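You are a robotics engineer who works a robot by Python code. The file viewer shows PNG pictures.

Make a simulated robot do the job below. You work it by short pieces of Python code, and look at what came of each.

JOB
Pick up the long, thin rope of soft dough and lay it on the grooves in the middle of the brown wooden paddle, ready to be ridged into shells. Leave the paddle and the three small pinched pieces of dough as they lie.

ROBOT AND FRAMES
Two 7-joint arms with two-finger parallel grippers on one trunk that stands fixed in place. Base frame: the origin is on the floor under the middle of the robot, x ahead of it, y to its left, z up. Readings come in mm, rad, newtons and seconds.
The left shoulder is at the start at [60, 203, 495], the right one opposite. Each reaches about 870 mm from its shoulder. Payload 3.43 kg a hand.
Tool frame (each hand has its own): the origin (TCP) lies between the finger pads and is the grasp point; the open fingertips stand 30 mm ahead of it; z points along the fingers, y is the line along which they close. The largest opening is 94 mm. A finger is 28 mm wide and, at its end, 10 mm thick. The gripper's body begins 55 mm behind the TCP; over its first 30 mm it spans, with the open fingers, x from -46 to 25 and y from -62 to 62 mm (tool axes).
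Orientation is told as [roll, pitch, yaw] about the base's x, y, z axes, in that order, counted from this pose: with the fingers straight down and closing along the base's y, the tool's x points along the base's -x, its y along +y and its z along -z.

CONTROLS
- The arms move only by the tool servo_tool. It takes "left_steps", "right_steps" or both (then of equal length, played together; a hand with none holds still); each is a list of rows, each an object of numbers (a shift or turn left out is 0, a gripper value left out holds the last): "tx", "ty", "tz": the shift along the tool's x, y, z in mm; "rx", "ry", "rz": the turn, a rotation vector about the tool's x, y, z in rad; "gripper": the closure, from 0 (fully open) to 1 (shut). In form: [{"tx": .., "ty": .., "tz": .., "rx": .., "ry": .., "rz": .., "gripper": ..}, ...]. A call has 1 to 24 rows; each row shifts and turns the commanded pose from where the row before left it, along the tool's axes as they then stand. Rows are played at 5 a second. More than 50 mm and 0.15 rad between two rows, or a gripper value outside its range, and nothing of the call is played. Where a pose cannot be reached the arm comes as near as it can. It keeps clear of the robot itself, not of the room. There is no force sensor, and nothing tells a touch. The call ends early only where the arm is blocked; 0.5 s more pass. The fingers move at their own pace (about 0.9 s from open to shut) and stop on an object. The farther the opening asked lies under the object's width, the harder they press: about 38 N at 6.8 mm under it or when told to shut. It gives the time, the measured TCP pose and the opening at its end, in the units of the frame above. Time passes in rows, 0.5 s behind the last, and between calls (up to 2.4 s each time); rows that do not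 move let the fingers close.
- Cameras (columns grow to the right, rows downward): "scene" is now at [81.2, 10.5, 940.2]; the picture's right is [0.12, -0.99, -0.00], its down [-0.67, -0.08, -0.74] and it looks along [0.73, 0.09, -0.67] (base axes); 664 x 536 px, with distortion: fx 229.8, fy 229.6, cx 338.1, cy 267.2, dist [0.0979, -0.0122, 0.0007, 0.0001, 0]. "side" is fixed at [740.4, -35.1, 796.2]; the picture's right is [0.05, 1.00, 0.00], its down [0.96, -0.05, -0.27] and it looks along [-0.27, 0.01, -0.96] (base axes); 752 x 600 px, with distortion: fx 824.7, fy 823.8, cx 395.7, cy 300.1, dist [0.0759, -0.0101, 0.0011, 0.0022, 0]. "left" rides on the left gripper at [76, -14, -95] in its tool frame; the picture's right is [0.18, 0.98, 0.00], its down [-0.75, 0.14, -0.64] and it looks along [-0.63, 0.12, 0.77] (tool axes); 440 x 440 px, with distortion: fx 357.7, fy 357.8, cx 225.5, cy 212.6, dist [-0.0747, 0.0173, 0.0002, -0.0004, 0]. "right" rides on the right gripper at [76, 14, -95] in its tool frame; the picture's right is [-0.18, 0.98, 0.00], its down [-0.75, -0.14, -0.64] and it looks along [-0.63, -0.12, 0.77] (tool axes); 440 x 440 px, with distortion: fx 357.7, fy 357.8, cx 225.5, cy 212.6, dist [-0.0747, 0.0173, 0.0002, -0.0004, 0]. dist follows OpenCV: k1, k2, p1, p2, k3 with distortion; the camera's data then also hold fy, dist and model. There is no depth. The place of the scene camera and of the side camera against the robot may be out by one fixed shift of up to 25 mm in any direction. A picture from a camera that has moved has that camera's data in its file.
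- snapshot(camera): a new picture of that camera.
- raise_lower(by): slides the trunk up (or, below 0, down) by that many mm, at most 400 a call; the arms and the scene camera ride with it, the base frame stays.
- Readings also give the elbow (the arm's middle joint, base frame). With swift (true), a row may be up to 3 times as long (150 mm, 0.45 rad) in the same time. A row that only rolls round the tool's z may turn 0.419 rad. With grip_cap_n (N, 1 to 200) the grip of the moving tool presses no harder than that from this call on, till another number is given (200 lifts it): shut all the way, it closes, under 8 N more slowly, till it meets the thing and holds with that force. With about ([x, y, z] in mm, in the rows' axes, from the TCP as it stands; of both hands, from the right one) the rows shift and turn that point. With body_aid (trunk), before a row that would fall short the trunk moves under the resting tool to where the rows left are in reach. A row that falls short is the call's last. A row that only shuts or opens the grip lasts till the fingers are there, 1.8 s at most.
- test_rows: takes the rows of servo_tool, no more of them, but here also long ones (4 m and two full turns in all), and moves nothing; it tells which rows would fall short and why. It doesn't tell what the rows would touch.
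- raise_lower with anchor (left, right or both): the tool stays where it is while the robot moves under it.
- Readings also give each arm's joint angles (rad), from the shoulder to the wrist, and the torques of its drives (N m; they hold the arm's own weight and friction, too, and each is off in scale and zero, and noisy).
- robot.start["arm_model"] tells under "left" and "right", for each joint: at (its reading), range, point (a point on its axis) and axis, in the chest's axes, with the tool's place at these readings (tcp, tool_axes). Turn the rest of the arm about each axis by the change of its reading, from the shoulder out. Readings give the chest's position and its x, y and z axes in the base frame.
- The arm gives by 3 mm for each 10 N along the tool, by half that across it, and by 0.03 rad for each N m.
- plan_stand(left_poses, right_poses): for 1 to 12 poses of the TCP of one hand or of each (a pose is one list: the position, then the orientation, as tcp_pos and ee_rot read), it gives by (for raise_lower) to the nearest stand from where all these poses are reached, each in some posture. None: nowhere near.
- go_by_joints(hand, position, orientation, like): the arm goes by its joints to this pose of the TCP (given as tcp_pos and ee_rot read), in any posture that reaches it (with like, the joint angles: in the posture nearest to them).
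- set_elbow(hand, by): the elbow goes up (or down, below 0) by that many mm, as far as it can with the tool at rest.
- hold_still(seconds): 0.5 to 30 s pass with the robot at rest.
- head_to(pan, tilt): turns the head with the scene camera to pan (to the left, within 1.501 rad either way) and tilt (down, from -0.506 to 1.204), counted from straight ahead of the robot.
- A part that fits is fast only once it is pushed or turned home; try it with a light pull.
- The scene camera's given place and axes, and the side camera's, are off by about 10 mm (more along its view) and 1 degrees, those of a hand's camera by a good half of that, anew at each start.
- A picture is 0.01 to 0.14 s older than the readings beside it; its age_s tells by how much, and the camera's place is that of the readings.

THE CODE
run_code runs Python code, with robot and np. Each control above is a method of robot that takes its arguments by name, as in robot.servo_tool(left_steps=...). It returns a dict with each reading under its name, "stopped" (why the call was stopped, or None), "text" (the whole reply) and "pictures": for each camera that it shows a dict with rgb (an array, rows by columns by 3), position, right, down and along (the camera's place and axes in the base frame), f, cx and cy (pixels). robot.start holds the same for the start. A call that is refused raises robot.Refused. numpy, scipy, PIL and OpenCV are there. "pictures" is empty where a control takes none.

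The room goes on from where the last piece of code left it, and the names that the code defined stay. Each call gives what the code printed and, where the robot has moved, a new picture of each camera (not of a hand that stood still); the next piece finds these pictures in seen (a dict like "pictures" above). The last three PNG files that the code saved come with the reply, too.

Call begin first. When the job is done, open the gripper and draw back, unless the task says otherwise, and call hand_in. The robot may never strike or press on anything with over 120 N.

Request:
begin()

```text
The code runs in /workdir/runs/start0.
t: 0.0
left_tcp_pos: [467.7, 173.5, 212.4]
left_ee_rot: [0.002, -0.001, 0.0]
left_opening: 94.0
left_joint angles: [-0.318, 0.873, -0.387, 2.005, -0.168, 0.326, 0.218]
left_joint torques: [-3.73, -13.29, 0.7, -3.15, 0.01, 0.08, 0.17]
left_elbow: [334.8, 200.3, 702.8]
right_tcp_pos: [452.4, -199.9, 277.3]
right_ee_rot: [-0.001, -0.003, -0.001]
right_opening: 93.9
right_joint angles: [-0.412, 0.684, -0.503, 2.101, -0.105, 0.426, 0.105]
right_joint torques: [-5.4, -11.72, 0.17, -3.12, -0.03, 0.12, -0.05]
right_elbow: [289.8, -211.4, 757.1]
trunk travel left (down, up): [-50.0, 200.0]
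chest position: [-0.6, -1.8, 495.3]
chest axes: [[1.0, 0.0002, 0.0011], [-0.0002, 1.0, 0.0027], [-0.0011, -0.0027, 1.0]]
head pan, tilt: [0.115, 0.74]
at 0 s; pictures: scene, right, left, side
```

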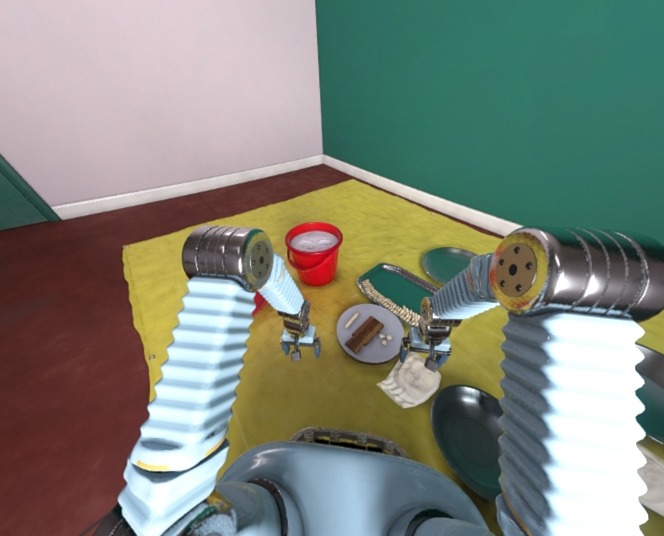

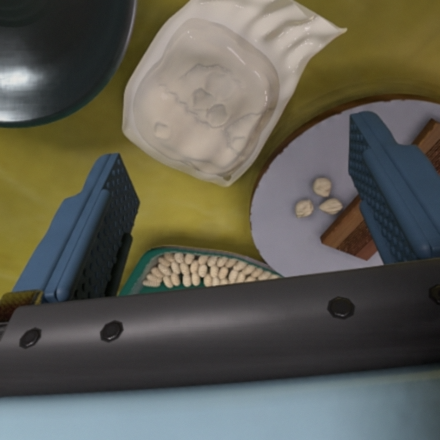

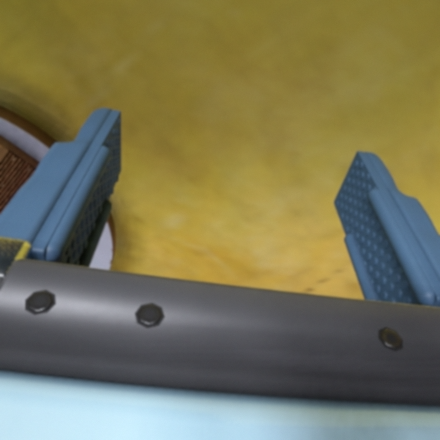

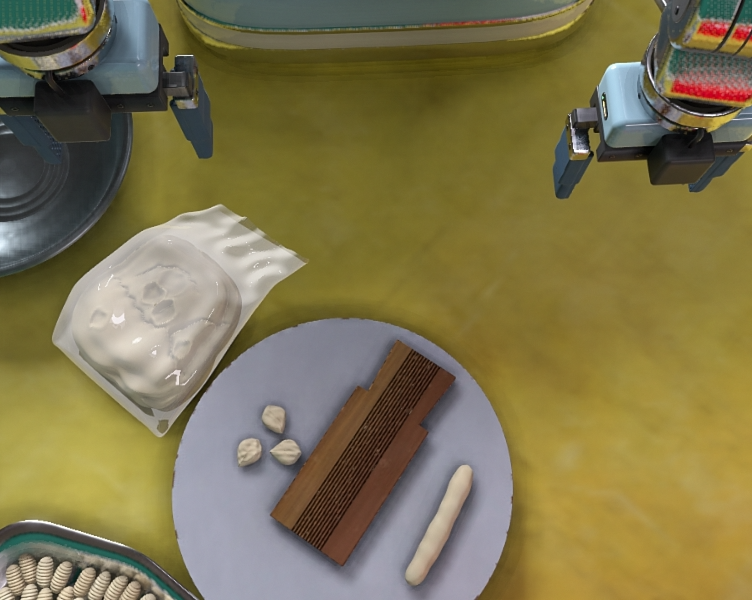

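```python
import numpy as np, cv2
from PIL import Image
s=robot.start
print({k:(v if k not in('pictures','text') else None) for k,v in s.items()})
P=s['pictures']
for k,v in P.items():
    print(k,{a:b for a,b in v.items() if a!='rgb'})
def crop(img,x0,y0,x1,y1,sc,name):
    im=Image.fromarray(img[y0:y1,x0:x1]).resize(((x1-x0)*sc,(y1-y0)*sc),Image.BICUBIC); im.save(name)
crop(P['side']['rgb'],220,310,520,600,4,'a.png')
crop(P['scene']['rgb'],300,260,460,420,6,'b.png')
```

```text
{'stopped': None, 'text': None, 't': 0.0, 'left_tcp_pos': [467.7, 173.5, 212.4], 'left_ee_rot': [0.002, -0.001, 0.0], 'left_opening': 94.0, 'left_joint angles': [-0.318, 0.873, -0.387, 2.005, -0.168, 0.326, 0.218], 'left_joint torques': [-3.73, -13.29, 0.7, -3.15, 0.01, 0.08, 0.17], 'left_elbow': [334.8, 200.3, 702.8], 'right_tcp_pos': [452.4, -199.9, 277.3], 'right_ee_rot': [-0.001, -0.003, -0.001], 'right_opening': 93.9, 'right_joint angles': [-0.412, 0.684, -0.503, 2.101, -0.105, 0.426, 0.105], 'right_joint torques': [-5.4, -11.72, 0.17, -3.12, -0.03, 0.12, -0.05], 'right_elbow': [289.8, -211.4, 757.1], 'trunk travel left (down, up)': [-50.0, 200.0], 'chest position': [-0.6, -1.8, 495.3], 'chest axes': [[1.0, 0.0002, 0.0011], [-0.0002, 1.0, 0.0027], [-0.0011, -0.0027, 1.0]], 'head pan, tilt': [0.115, 0.74], 'pictures': None, 'arm_model': {'left': {'at': [-0.31817, 0.87336, -0.38799, 2.00503, -0.16703, 0.3269, 0.21747], 'range': [[-2.25147, 2.25147], [-1.46608, 2.05949], [-2.56563, 2.56563], [0.03491, 2.56563], [-2.86234, 2.86234], [-2.00713, 2.00713], [-3.00197, 3.00197]], 'point': [[60.4, 148.2, -153.6], [60.5, 204.1, -1.7], [135.6, 203.8, 68.8], [335.5, 200.0, 206.8], [401.8, 191.2, 122.3], [469.1, 175.4, -81.7], [469.0, 175.1, -151.7]], 'axis': [[0.001, 0.3454, 0.9385], [0.3126, 0.8913, -0.3284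], [-0.7288, 0.0032, -0.6848], [0.0588, 0.9966, -0.0578], [-0.3124, 0.0734, 0.9471], [0.2156, 0.9765, -0.0045], [0.0012, 0.0044, 1.0]], 'slides': [False, False, False, False, False, False, False], 'tcp': [468.9, 174.5, -286.7], 'tool_axes': [[-1.0, -0.0002, 0.0012], [-0.0002, 1.0, -0.0044], [-0.0012, -0.0044, -1.0]]}, 'right': {'at': [-0.4112, 0.68365, -0.50213, 2.10068, -0.10559, 0.42534, 0.10437], 'range': [[-2.25147, 2.25147], [-1.46608, 2.05949], [-2.56563, 2.56563], [0.03491, 2.56563], [-2.86234, 2.86234], [-2.00713, 2.00713], [-3.00197, 3.00197]], 'point': [[60.4, -146.4, -152.8], [60.5, -201.5, -0.6], [120.2, -204.2, 83.2], [289.3, -209.5, 257.7], [364.2, -205.9, 180.3], [452.4, -197.7, -16.0], [452.4, -198.0, -86.0]], 'axis': [[-0.001, 0.3404, -0.9403], [-0.3993, 0.8619, 0.3124], [0.5799, -0.0265, 0.8143], [-0.0082, 0.9992, 0.0384], [0.4099, 0.0384, -0.9114], [-0.1043, 0.9945, -0.0051], [-0.0006, -0.0051, -1.0]], 'slides': [False, False, False, False, False, False, False], 'tcp': [452.3, -198.7, -221.0], 'tool_axes': [[-1.0, -0.0001, 0.0006], [-0.0001, 1.0, -0.0051], [-0.0006, -0.0051, -1.0]]}}}
scene {'position': array([ 81.2,  10.5, 940.2]), 'right': array([ 0.1158, -0.9933, -0.0026]), 'down': array([-0.6684, -0.076 , -0.7399]), 'along': array([ 0.7347,  0.0874, -0.6727]), 'f': 229.8, 'cx': 338.1, 'cy': 267.2, 'fy': 229.6, 'dist': array([ 0.0979, -0.0122,  0.0007,  0.0001,  0.    ]), 'model': 'radial', 'age_s': 0.05}
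right {'position': array([ 374.7, -186.9,  370.1]), 'right': array([1.841e-01, 9.829e-01, 8.000e-04]), 'down': array([ 0.7532, -0.1416,  0.6424]), 'along': array([ 0.6315, -0.1176, -0.7664]), 'f': 357.7, 'cx': 225.5, 'cy': 212.6, 'fy': 357.8, 'dist': array([-0.0747,  0.0173,  0.0002, -0.0004,  0.    ]), 'model': 'radial', 'age_s': 0.027}
left {'position': array([392. , 159.5, 307.4]), 'right': array([-0.1848,  0.9827,  0.001 ]), 'down': array([0.7529, 0.1409, 0.6429]), 'along': array([ 0.6317,  0.1196, -0.766 ]), 'f': 357.7, 'cx': 225.5, 'cy': 212.6, 'fy': 357.8, 'dist': array([-0.0747,  0.0173,  0.0002, -0.0004,  0.    ]), 'model': 'radial', 'age_s': 0.024}
side {'position': array([740.4, -35.1, 796.2]), 'right': array([0.054 , 0.9985, 0.    ]), 'down': array([ 0.9607, -0.052 , -0.2726]), 'along': array([-0.2722,  0.0147, -0.9621]), 'f': 824.7, 'cx': 395.7, 'cy': 300.1, 'fy': 823.8, 'dist': array([ 0.0759, -0.0101,  0.0011,  0.0022,  0.    ]), 'model': 'radial', 'age_s': 0.099}
at 0 s; pictures: a.png, b.png
```

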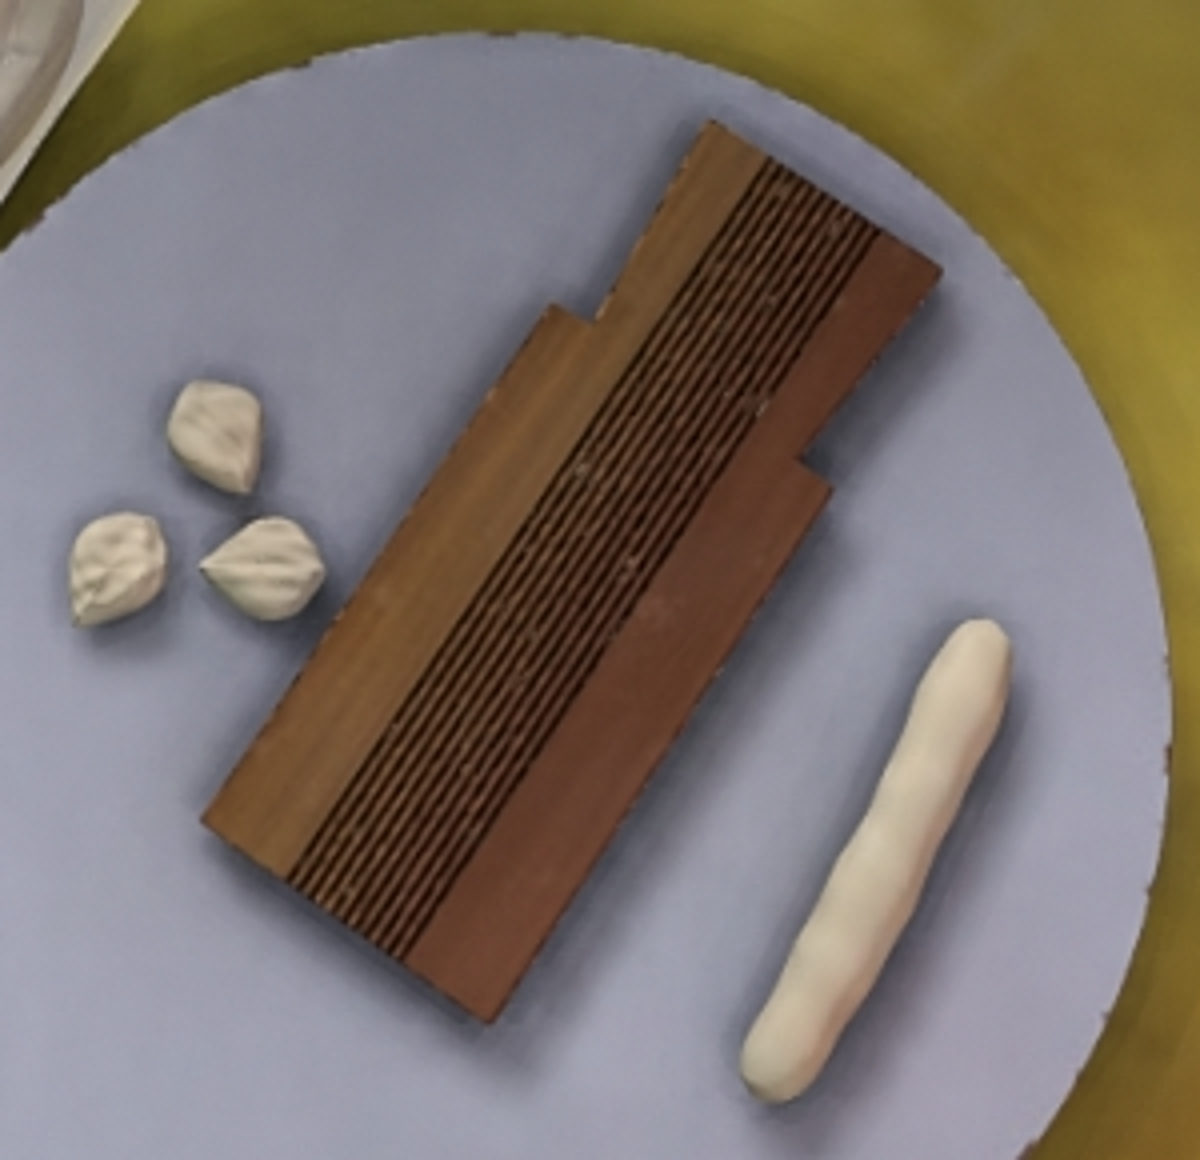

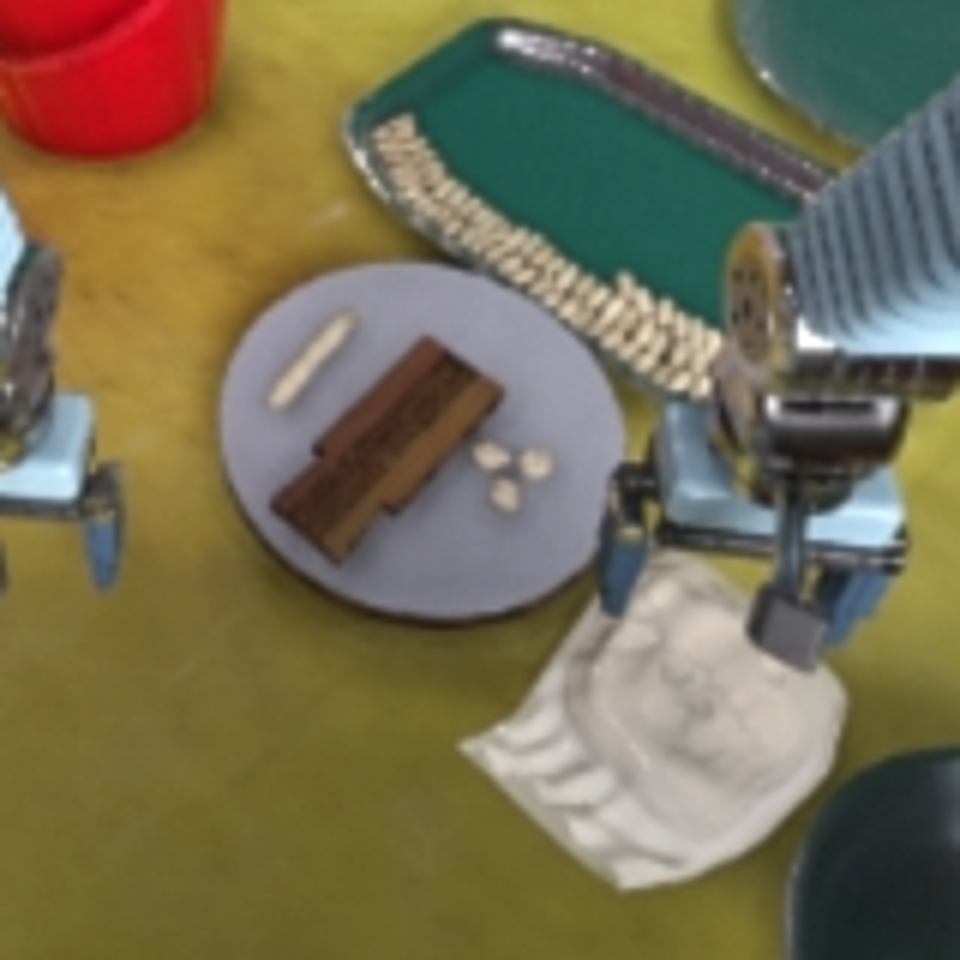

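```python
from scipy.spatial.transform import Rotation as Rot
def Kd(c): return np.array([[c['f'],0,c['cx']],[0,c.get('fy',c['f']),c['cy']],[0,0,1.]]),np.array(c['dist'],float)
def Rc(c): return np.array([c['right'],c['down'],c['along']],float).T
def ray(c,u,v):
    K,d=Kd(c); n=cv2.undistortPoints(np.array([[[u,v]]],float),K,d)[0,0]
    r=Rc(c)@np.array([n[0],n[1],1.]); return np.array(c['position'],float),r/np.linalg.norm(r)
def onz(c,u,v,z):
    o,r=ray(c,u,v); return o+r*(z-o[2])/r[2]
def proj(c,p):
    K,d=Kd(c); q=(np.atleast_2d(p)-c['position'])@Rc(c)
    return cv2.projectPoints(q.reshape(-1,1,3),np.zeros(3),np.zeros(3),K,d)[0].reshape(-1,2)
def tri(obs):
    A=np.zeros((3,3));b=np.zeros(3);L=[]
    for c,u,v in obs:
        o,r=ray(c,u,v);M=np.eye(3)-np.outer(r,r);A+=M;b+=M@o;L.append((o,M))
    p=np.linalg.solve(A,b); return p.round(1),[round(np.linalg.norm(M@(p-o)),1) for o,M in L]
sd=lambda x,y:(P['side'],220+(x+.5)/4-.5,310+(y+.5)/4-.5)
sc=lambda x,y:(P['scene'],300+(x+.5)/6-.5,260+(y+.5)/6-.5)
print('rope near',tri([sd(980,630),sc(276,402)]))
print('rope far',tri([sd(772,1085),sc(349,318)]))
print('pad far L',tri([sd(492,1022),sc(427,335)]))
print('pad far R',tri([sd(203,820),sc(505,388)]),tri([sd(203,820),(P['right'],321,238)]))
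print('pad near L',tri([sd(942,268),sc(271,503)]))
print('pad near R',tri([sd(712,120),sc(337,560)]))
for a,b,c in [((215,432),(505,494),(322,186)),((118,565),(535,463),(304,208)),((268,568),(492,456),(331,206))]:
    print(tri([sd(*a),sc(*b)]),tri([sd(*a),(P['right'],*c)]),tri([sc(*b),(P['right'],*c)]))
```

```text
rope near (array([684.5,  40. ,  20.2]), [np.float64(8.6), np.float64(8.6)])
rope far (array([780.7, -12.7,   5.7]), [np.float64(9.5), np.float64(9.5)])
pad far L (array([763.5, -75. ,  17.4]), [np.float64(8.9), np.float64(8.9)])
pad far R (array([ 716.7, -135.9,   25.4]), [np.float64(10.8), np.float64(10.8)]) (array([ 714. , -134.4,   41.9]), [np.float64(10.4), np.float64(10.4)])
pad near L (array([600.3,  36.8,  22.3]), [np.float64(7.8), np.float64(7.8)])
pad near R (array([562.2, -14.2,  25.5]), [np.float64(9.4), np.float64(9.4)])
(array([ 629.6, -133. ,   21.9]), [np.float64(10.7), np.float64(10.7)]) (array([ 629.2, -131.6,   43.6]), [np.float64(9.6), np.float64(9.6)]) (array([ 621.4, -121.3,   42.1]), [np.float64(4.4), np.float64(4.4)])
(array([ 658.7, -155.9,   20.1]), [np.float64(10.6), np.float64(10.6)]) (array([ 658.2, -153.4,   43.2]), [np.float64(9.7), np.float64(9.7)]) (array([ 644. , -143. ,   49.1]), [np.float64(4.6), np.float64(4.6)])
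(array([ 661.2, -123.4,   18. ]), [np.float64(8.9), np.float64(8.9)]) (array([ 660.6, -120.8,   43.4]), [np.float64(8.9), np.float64(8.9)]) (array([ 645.2, -112.6,   50.5]), [np.float64(4.8), np.float64(4.8)])
at 0 s; pictures: none, as the robot has not moved
```

```python
R0=np.diag([-1.,1,-1])
def Rm(rpy): return Rot.from_euler('xyz',rpy).as_matrix()@R0
last=dict(robot.start)
def pose(h='left',r=None):
    r=r or last
    return np.array(r[h+'_tcp_pos'],float),Rm(r[h+'_ee_rot'])
def rows_to(p0,Ra,p1,Rb,step=25,astep=0.1,n=None):
    rv=Rot.from_matrix(Ra.T@Rb).as_rotvec()
    n=n or max(1,int(np.ceil(max(np.linalg.norm(p1-p0)/step,np.linalg.norm(rv)/astep))))
    rows=[];R=Ra.copy()
    for i in range(n):
        t=R.T@((p1-p0)/n); w=rv/n
        rows.append(dict(tx=float(t[0]),ty=float(t[1]),tz=float(t[2]),rx=float(w[0]),ry=float(w[1]),rz=float(w[2])))
        R=R@Rot.from_rotvec(w).as_matrix()
    return rows
def show(r,h='left'):
    print('t',r['t'],'stopped',r['stopped'],r[h+'_tcp_pos'],r[h+'_ee_rot'],'open',r[h+'_opening'],'q',r[h+'_joint angles'],'tau',r[h+'_joint torques'])
def move(p,rpy,h='left',step=25,astep=0.1,grip=None,**kw):
    global last
    p0,Ra=pose(h); rows=rows_to(p0,Ra,np.array(p,float),Rm(rpy),step,astep)
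    if grip is not None:
        for x in rows: x['gripper']=grip
    r=robot.servo_tool(**{h+'_steps':rows},**kw); last=r; show(r,h); return r
views=[]
def snap(tag,cams=('left','side')):
    d={'tag':tag,'pos':np.array(last['left_tcp_pos']),'rot':np.array(last['left_ee_rot']),'open':last['left_opening']}
    for c in cams:
        d[c]=robot.snapshot(camera=c)['pictures'][c]
    views.append(d); return d
p0,Ra=pose()
rows=rows_to(p0,Ra,np.array([630,40,200.]),Rm([0,0,-0.45]))
print(robot.test_rows(left_steps=rows)['text'])
r=move([630,40,200],[0,0,-0.45])
print(r['text'])
v=snap('A')
print({a:b for a,b in v['left'].items() if a!='rgb'})
```

```text
every row is in reach
t 2.4 stopped None [630.5, 38.6, 199.8] [-0.002, 0.003, -0.452] open 94.0 q [-0.3, 1.29, -0.173, 1.1, -0.225, 0.86, -0.049] tau [-5.1, -18.85, 0.88, -6.33, 0.01, 0.08, 0.21]
t: 2.4
left_tcp_pos: [630.5, 38.6, 199.8]
left_ee_rot: [-0.002, 0.003, -0.452]
left_opening: 94.0
left_joint angles: [-0.3, 1.29, -0.173, 1.1, -0.225, 0.86, -0.049]
left_joint torques: [-5.1, -18.85, 0.88, -6.33, 0.01, 0.08, 0.21]
left_elbow: [385.1, 133.9, 586.1]
right_tcp_pos: [452.1, -200.2, 277.6]
right_ee_rot: [0.001, -0.004, -0.001]
right_opening: 93.9
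right_joint angles: [-0.41, 0.682, -0.503, 2.103, -0.106, 0.424, 0.103]
right_joint torques: [-5.14, -11.5, 0.3, -2.92, 0.04, 0.02, -0.1]
right_elbow: [286.9, -213.0, 756.2]
left joints allow a turn about the tool's z of: [3.316, -3.665]
trunk travel left (down, up): [-50.0, 200.0]
chest position: [-0.5, -1.9, 495.3]
chest axes: [[1.0, 0.0001, 0.0009], [-0.0001, 1.0, 0.0029], [-0.0009, -0.0029, 1.0]]
head pan, tilt: [0.115, 0.74]
{'position': array([556. ,  58.4, 297.3]), 'right': array([ 0.2625,  0.965 , -0.0011]), 'down': array([ 0.7426, -0.2013,  0.6388]), 'along': array([ 0.6163, -0.1684, -0.7694]), 'f': 357.7, 'cx': 225.5, 'cy': 212.6, 'fy': 357.8, 'dist': array([-0.0747,  0.0173,  0.0002, -0.0004,  0.    ]), 'model': 'radial', 'age_s': 0.018}
at 2 s; pictures: scene, left, side
```

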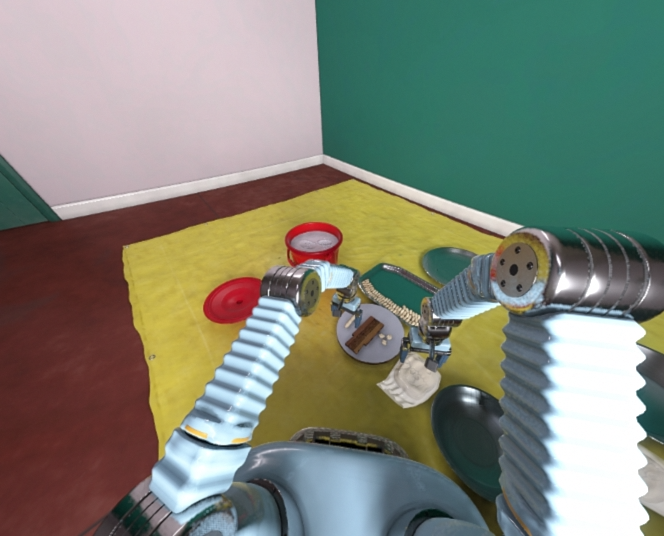

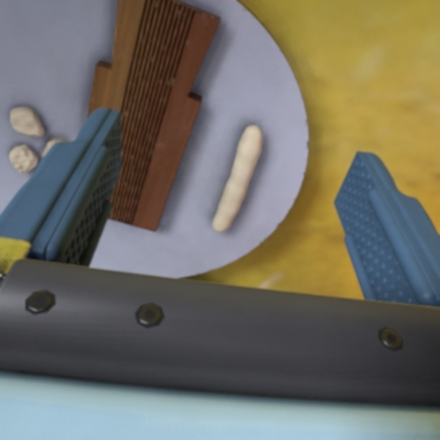

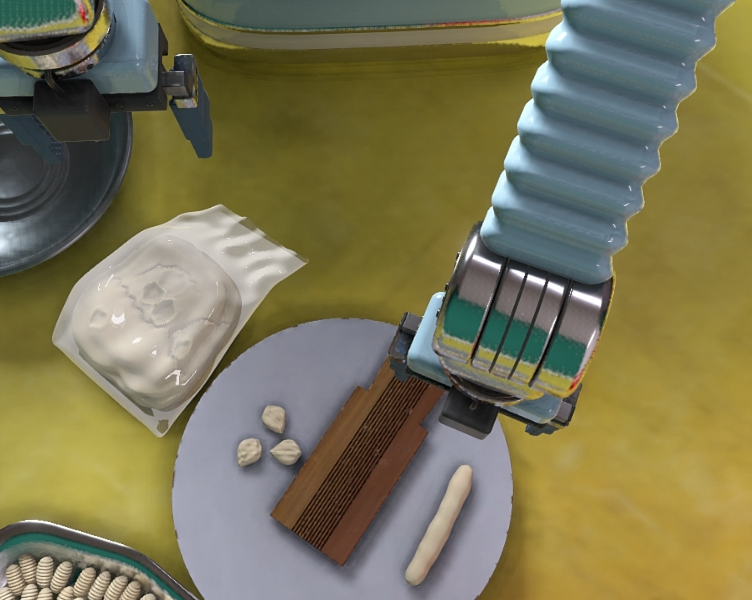

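```python
for tag,p,rpy in [('B',[580,-30,190],[0,0,-0.2]),('C',[620,-60,150],[0,0,0.35]),('D',[660,70,150],[0,0,-0.95]),('E',[600,20,130],[0,-0.2,-0.5])]:
    p0,Ra=pose()
    t=robot.test_rows(left_steps=rows_to(p0,Ra,np.array(p,float),Rm(rpy)))['text']
    print(tag,t)
    if 'every row is in reach' not in t: continue
    move(p,rpy); snap(tag)
ims=[cv2.resize(v['left']['rgb'],None,fx=2,fy=2,interpolation=cv2.INTER_CUBIC) for v in views]
print([v['tag'] for v in views])
Image.fromarray(np.vstack([np.hstack([i[:620] for i in ims[1:3]]),np.hstack([i[:620] for i in ims[3:5]])])).save('a.png')
```

```text
B every row is in reach
t 4.3 stopped None [579.4, -28.6, 187.8] [0.002, 0.0, -0.196] open 94.0 q [-0.473, 1.299, -0.234, 1.246, -0.143, 0.745, 0.312] tau [-4.29, -17.82, 0.77, -6.56, -0.01, 0.04, 0.17]
C every row is in reach
t 6.0 stopped None [620.8, -59.3, 150.9] [-0.006, -0.004, 0.347] open 94.0 q [-0.469, 1.553, -0.325, 0.826, 0.016, 0.909, 0.773] tau [-4.95, -19.54, 0.24, -6.72, -0.03, 0.0, 0.13]
D every row is in reach
t 9.2 stopped None [661.8, 68.3, 149.2] [0.0, 0.0, -0.955] open 94.0 q [-0.166, 1.457, -0.096, 0.84, -0.312, 0.925, -0.604] tau [-5.16, -18.97, 1.07, -6.83, -0.02, 0.12, 0.23]
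E every row is in reach
t 10.5 stopped None [598.2, 19.1, 129.7] [-0.002, -0.197, -0.488] open 94.0 q [-0.34, 1.316, -0.23, 1.386, -0.187, 0.356, -0.054] tau [-4.26, -18.13, 1.1, -5.29, 0.07, -0.08, 0.14]
['A', 'B', 'C', 'D', 'E']
at 11 s; pictures: scene, left, side, a.png
```

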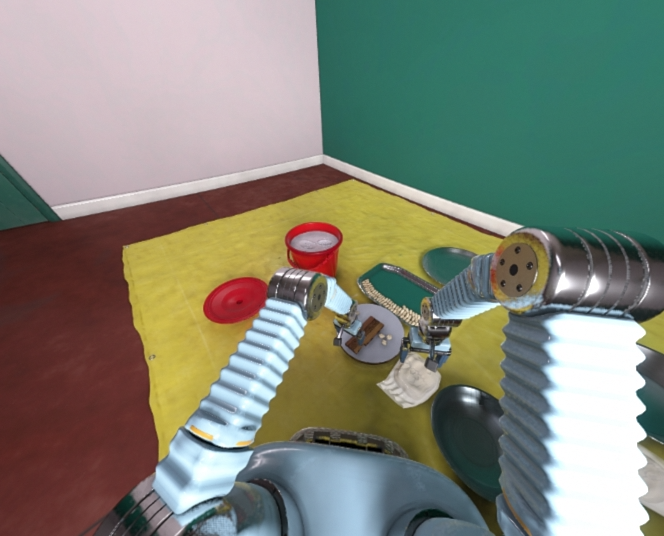

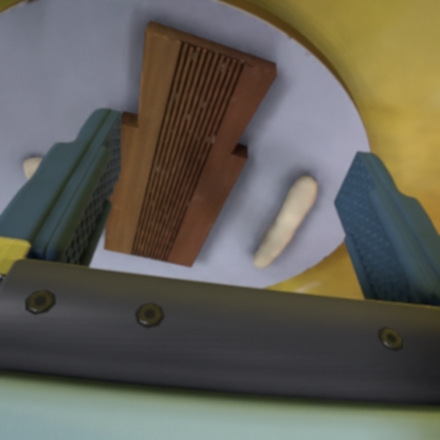

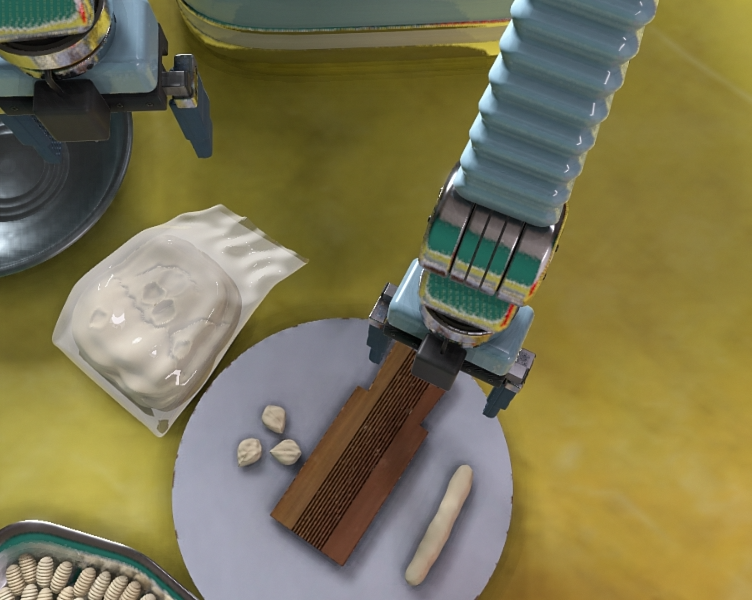

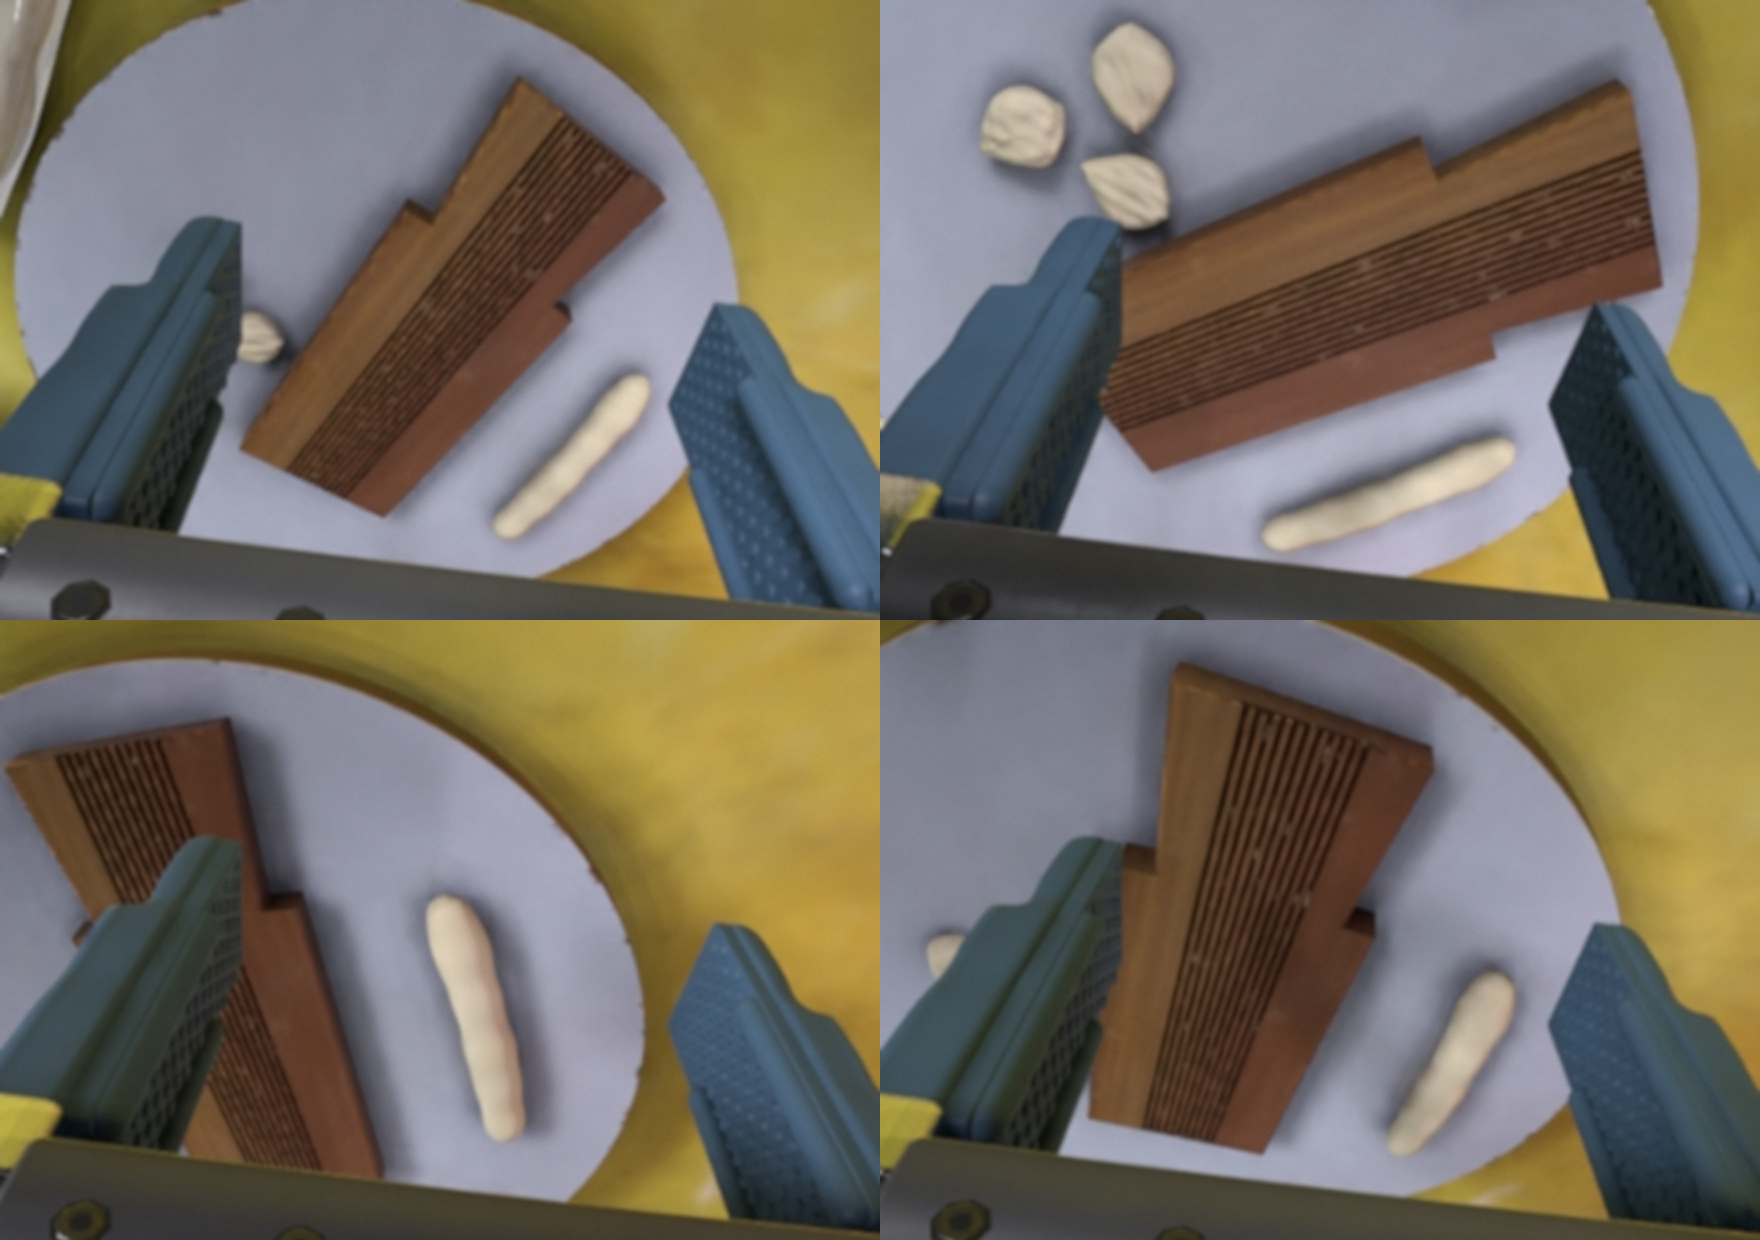

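```python
V={v['tag']:v for v in views}
crop(V['A']['left']['rgb'],0,0,320,290,4,'a.png')
crop(V['B']['left']['rgb'],80,0,400,290,4,'b.png')
crop(V['E']['left']['rgb'],80,0,400,290,4,'c.png')
```

```text
at 11 s; pictures: a.png, b.png, c.png
```

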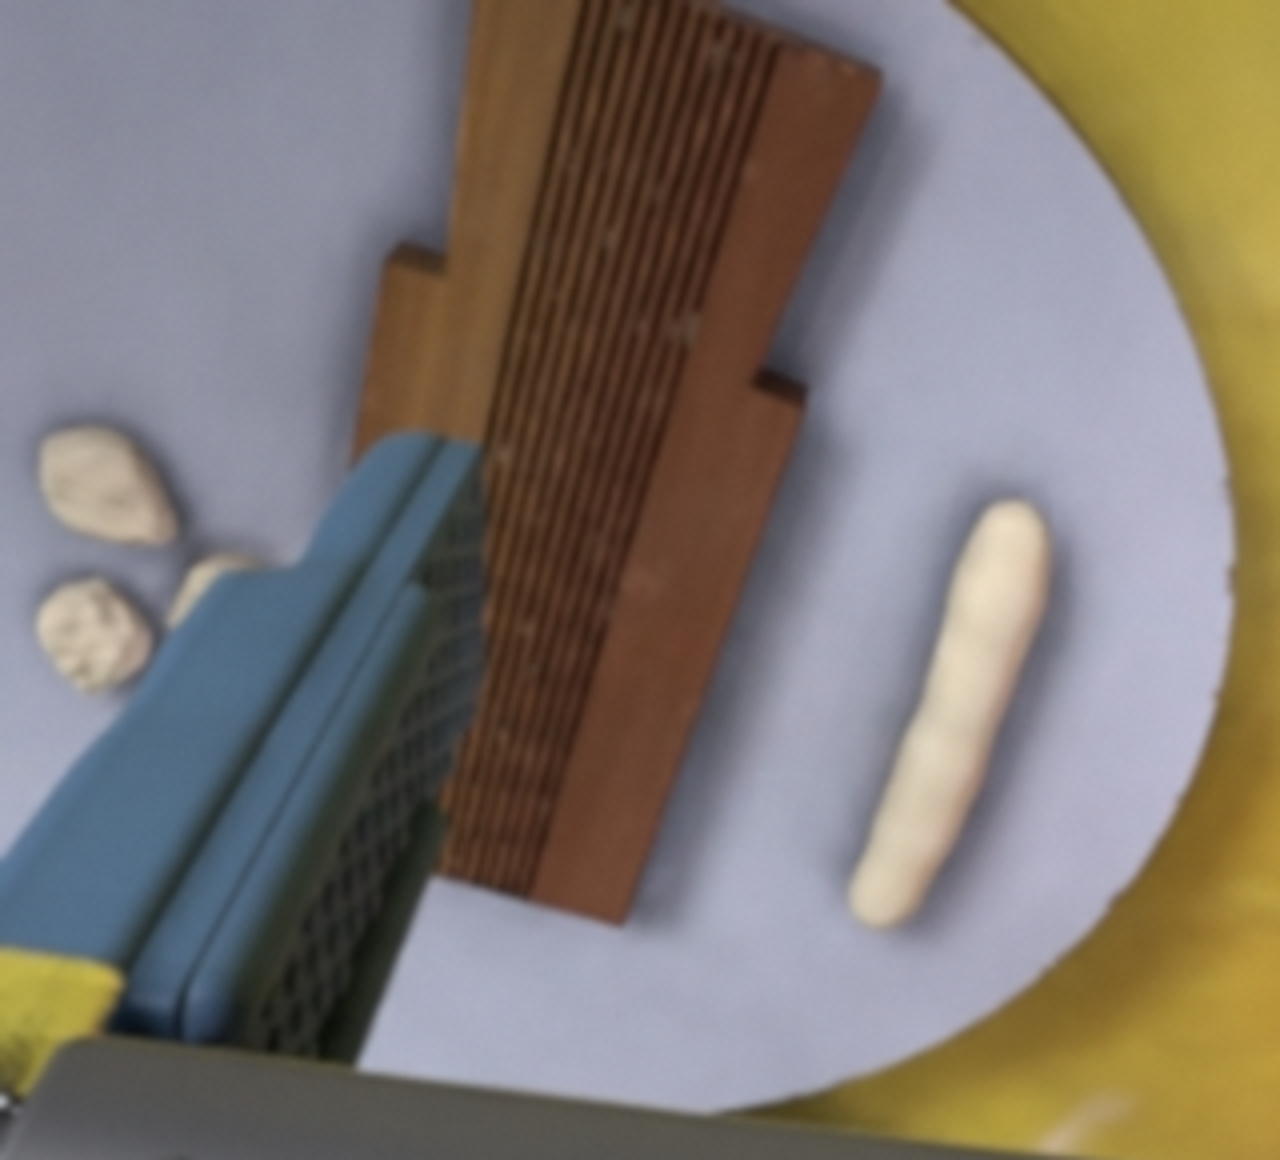

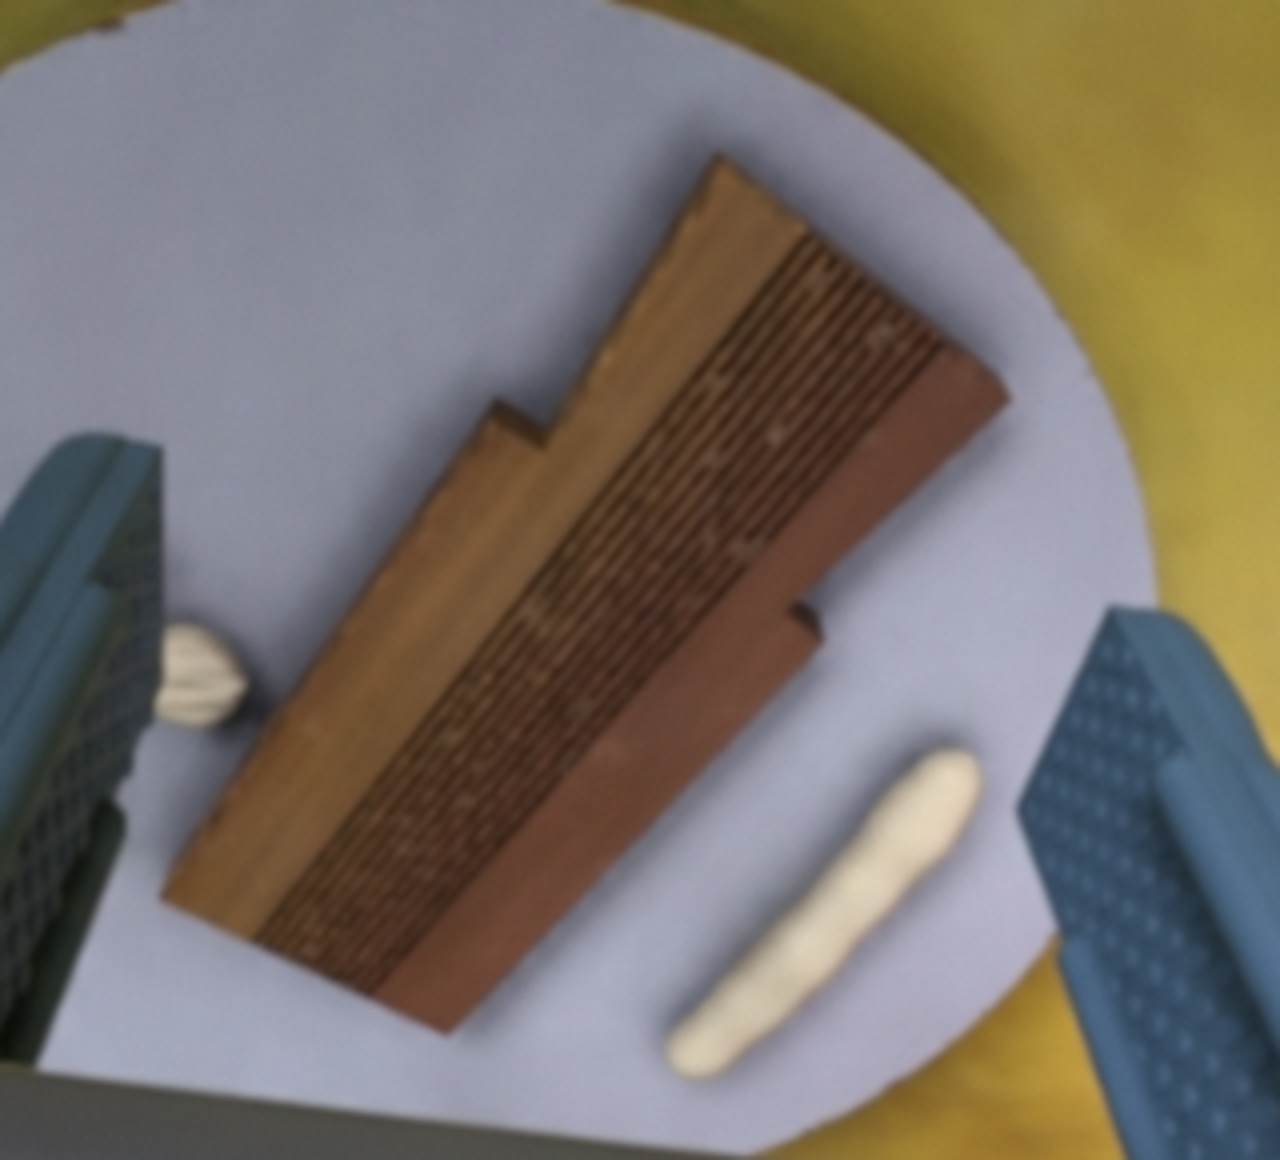

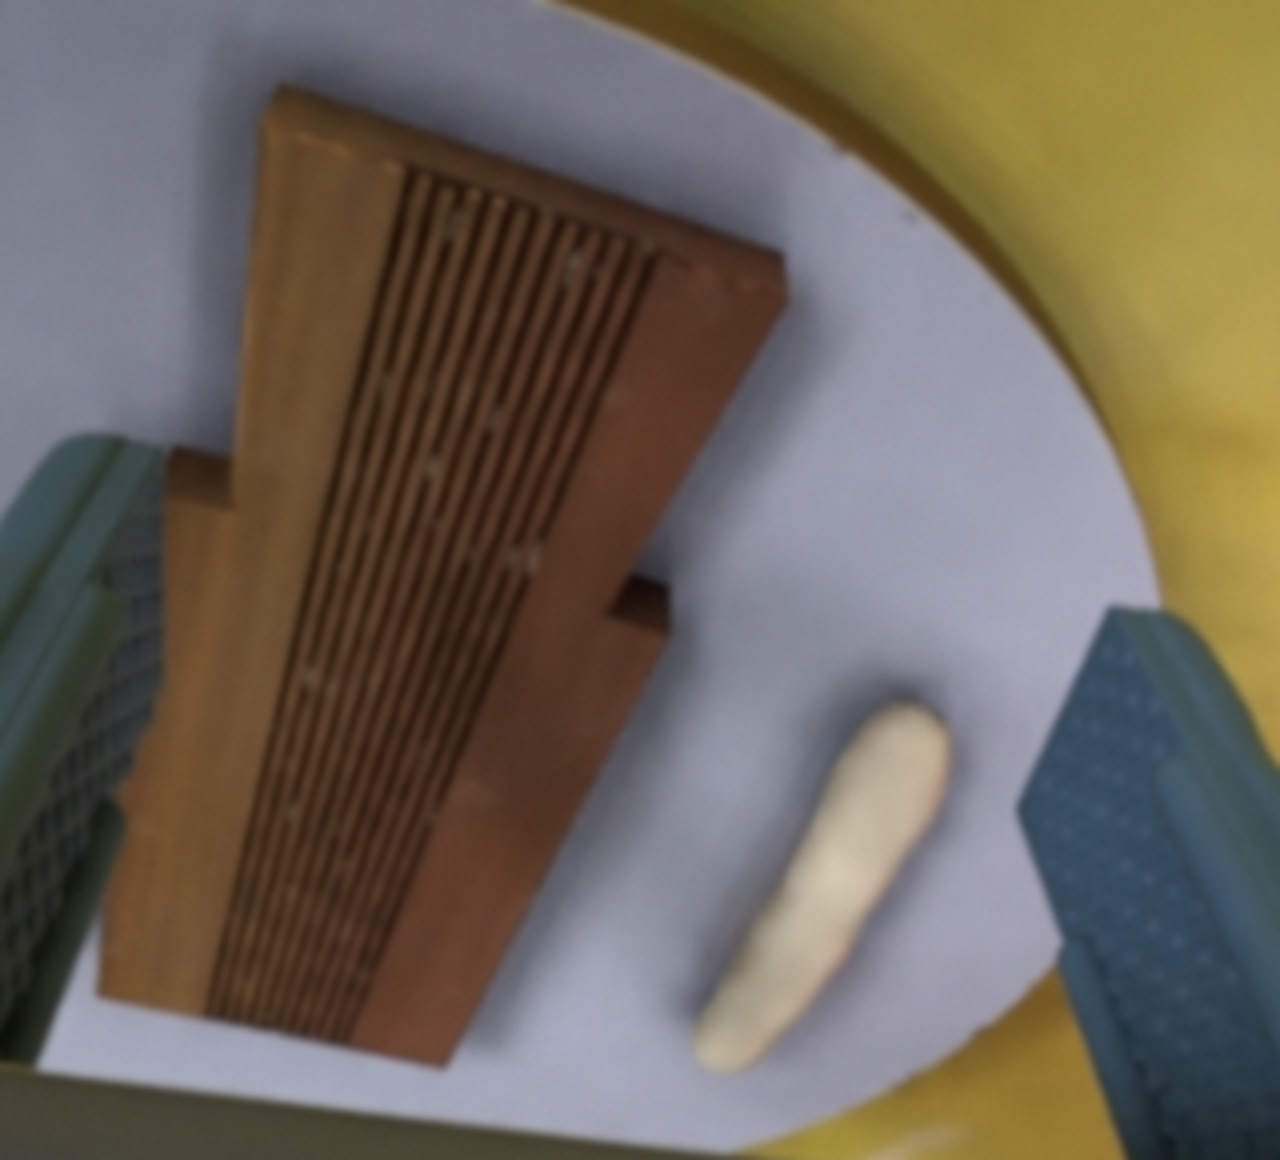

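```python
crop(V['C']['left']['rgb'],40,0,420,290,4,'d.png')
crop(V['D']['left']['rgb'],0,0,340,290,4,'e.png')
```

```text
at 11 s; pictures: d.png, e.png
```

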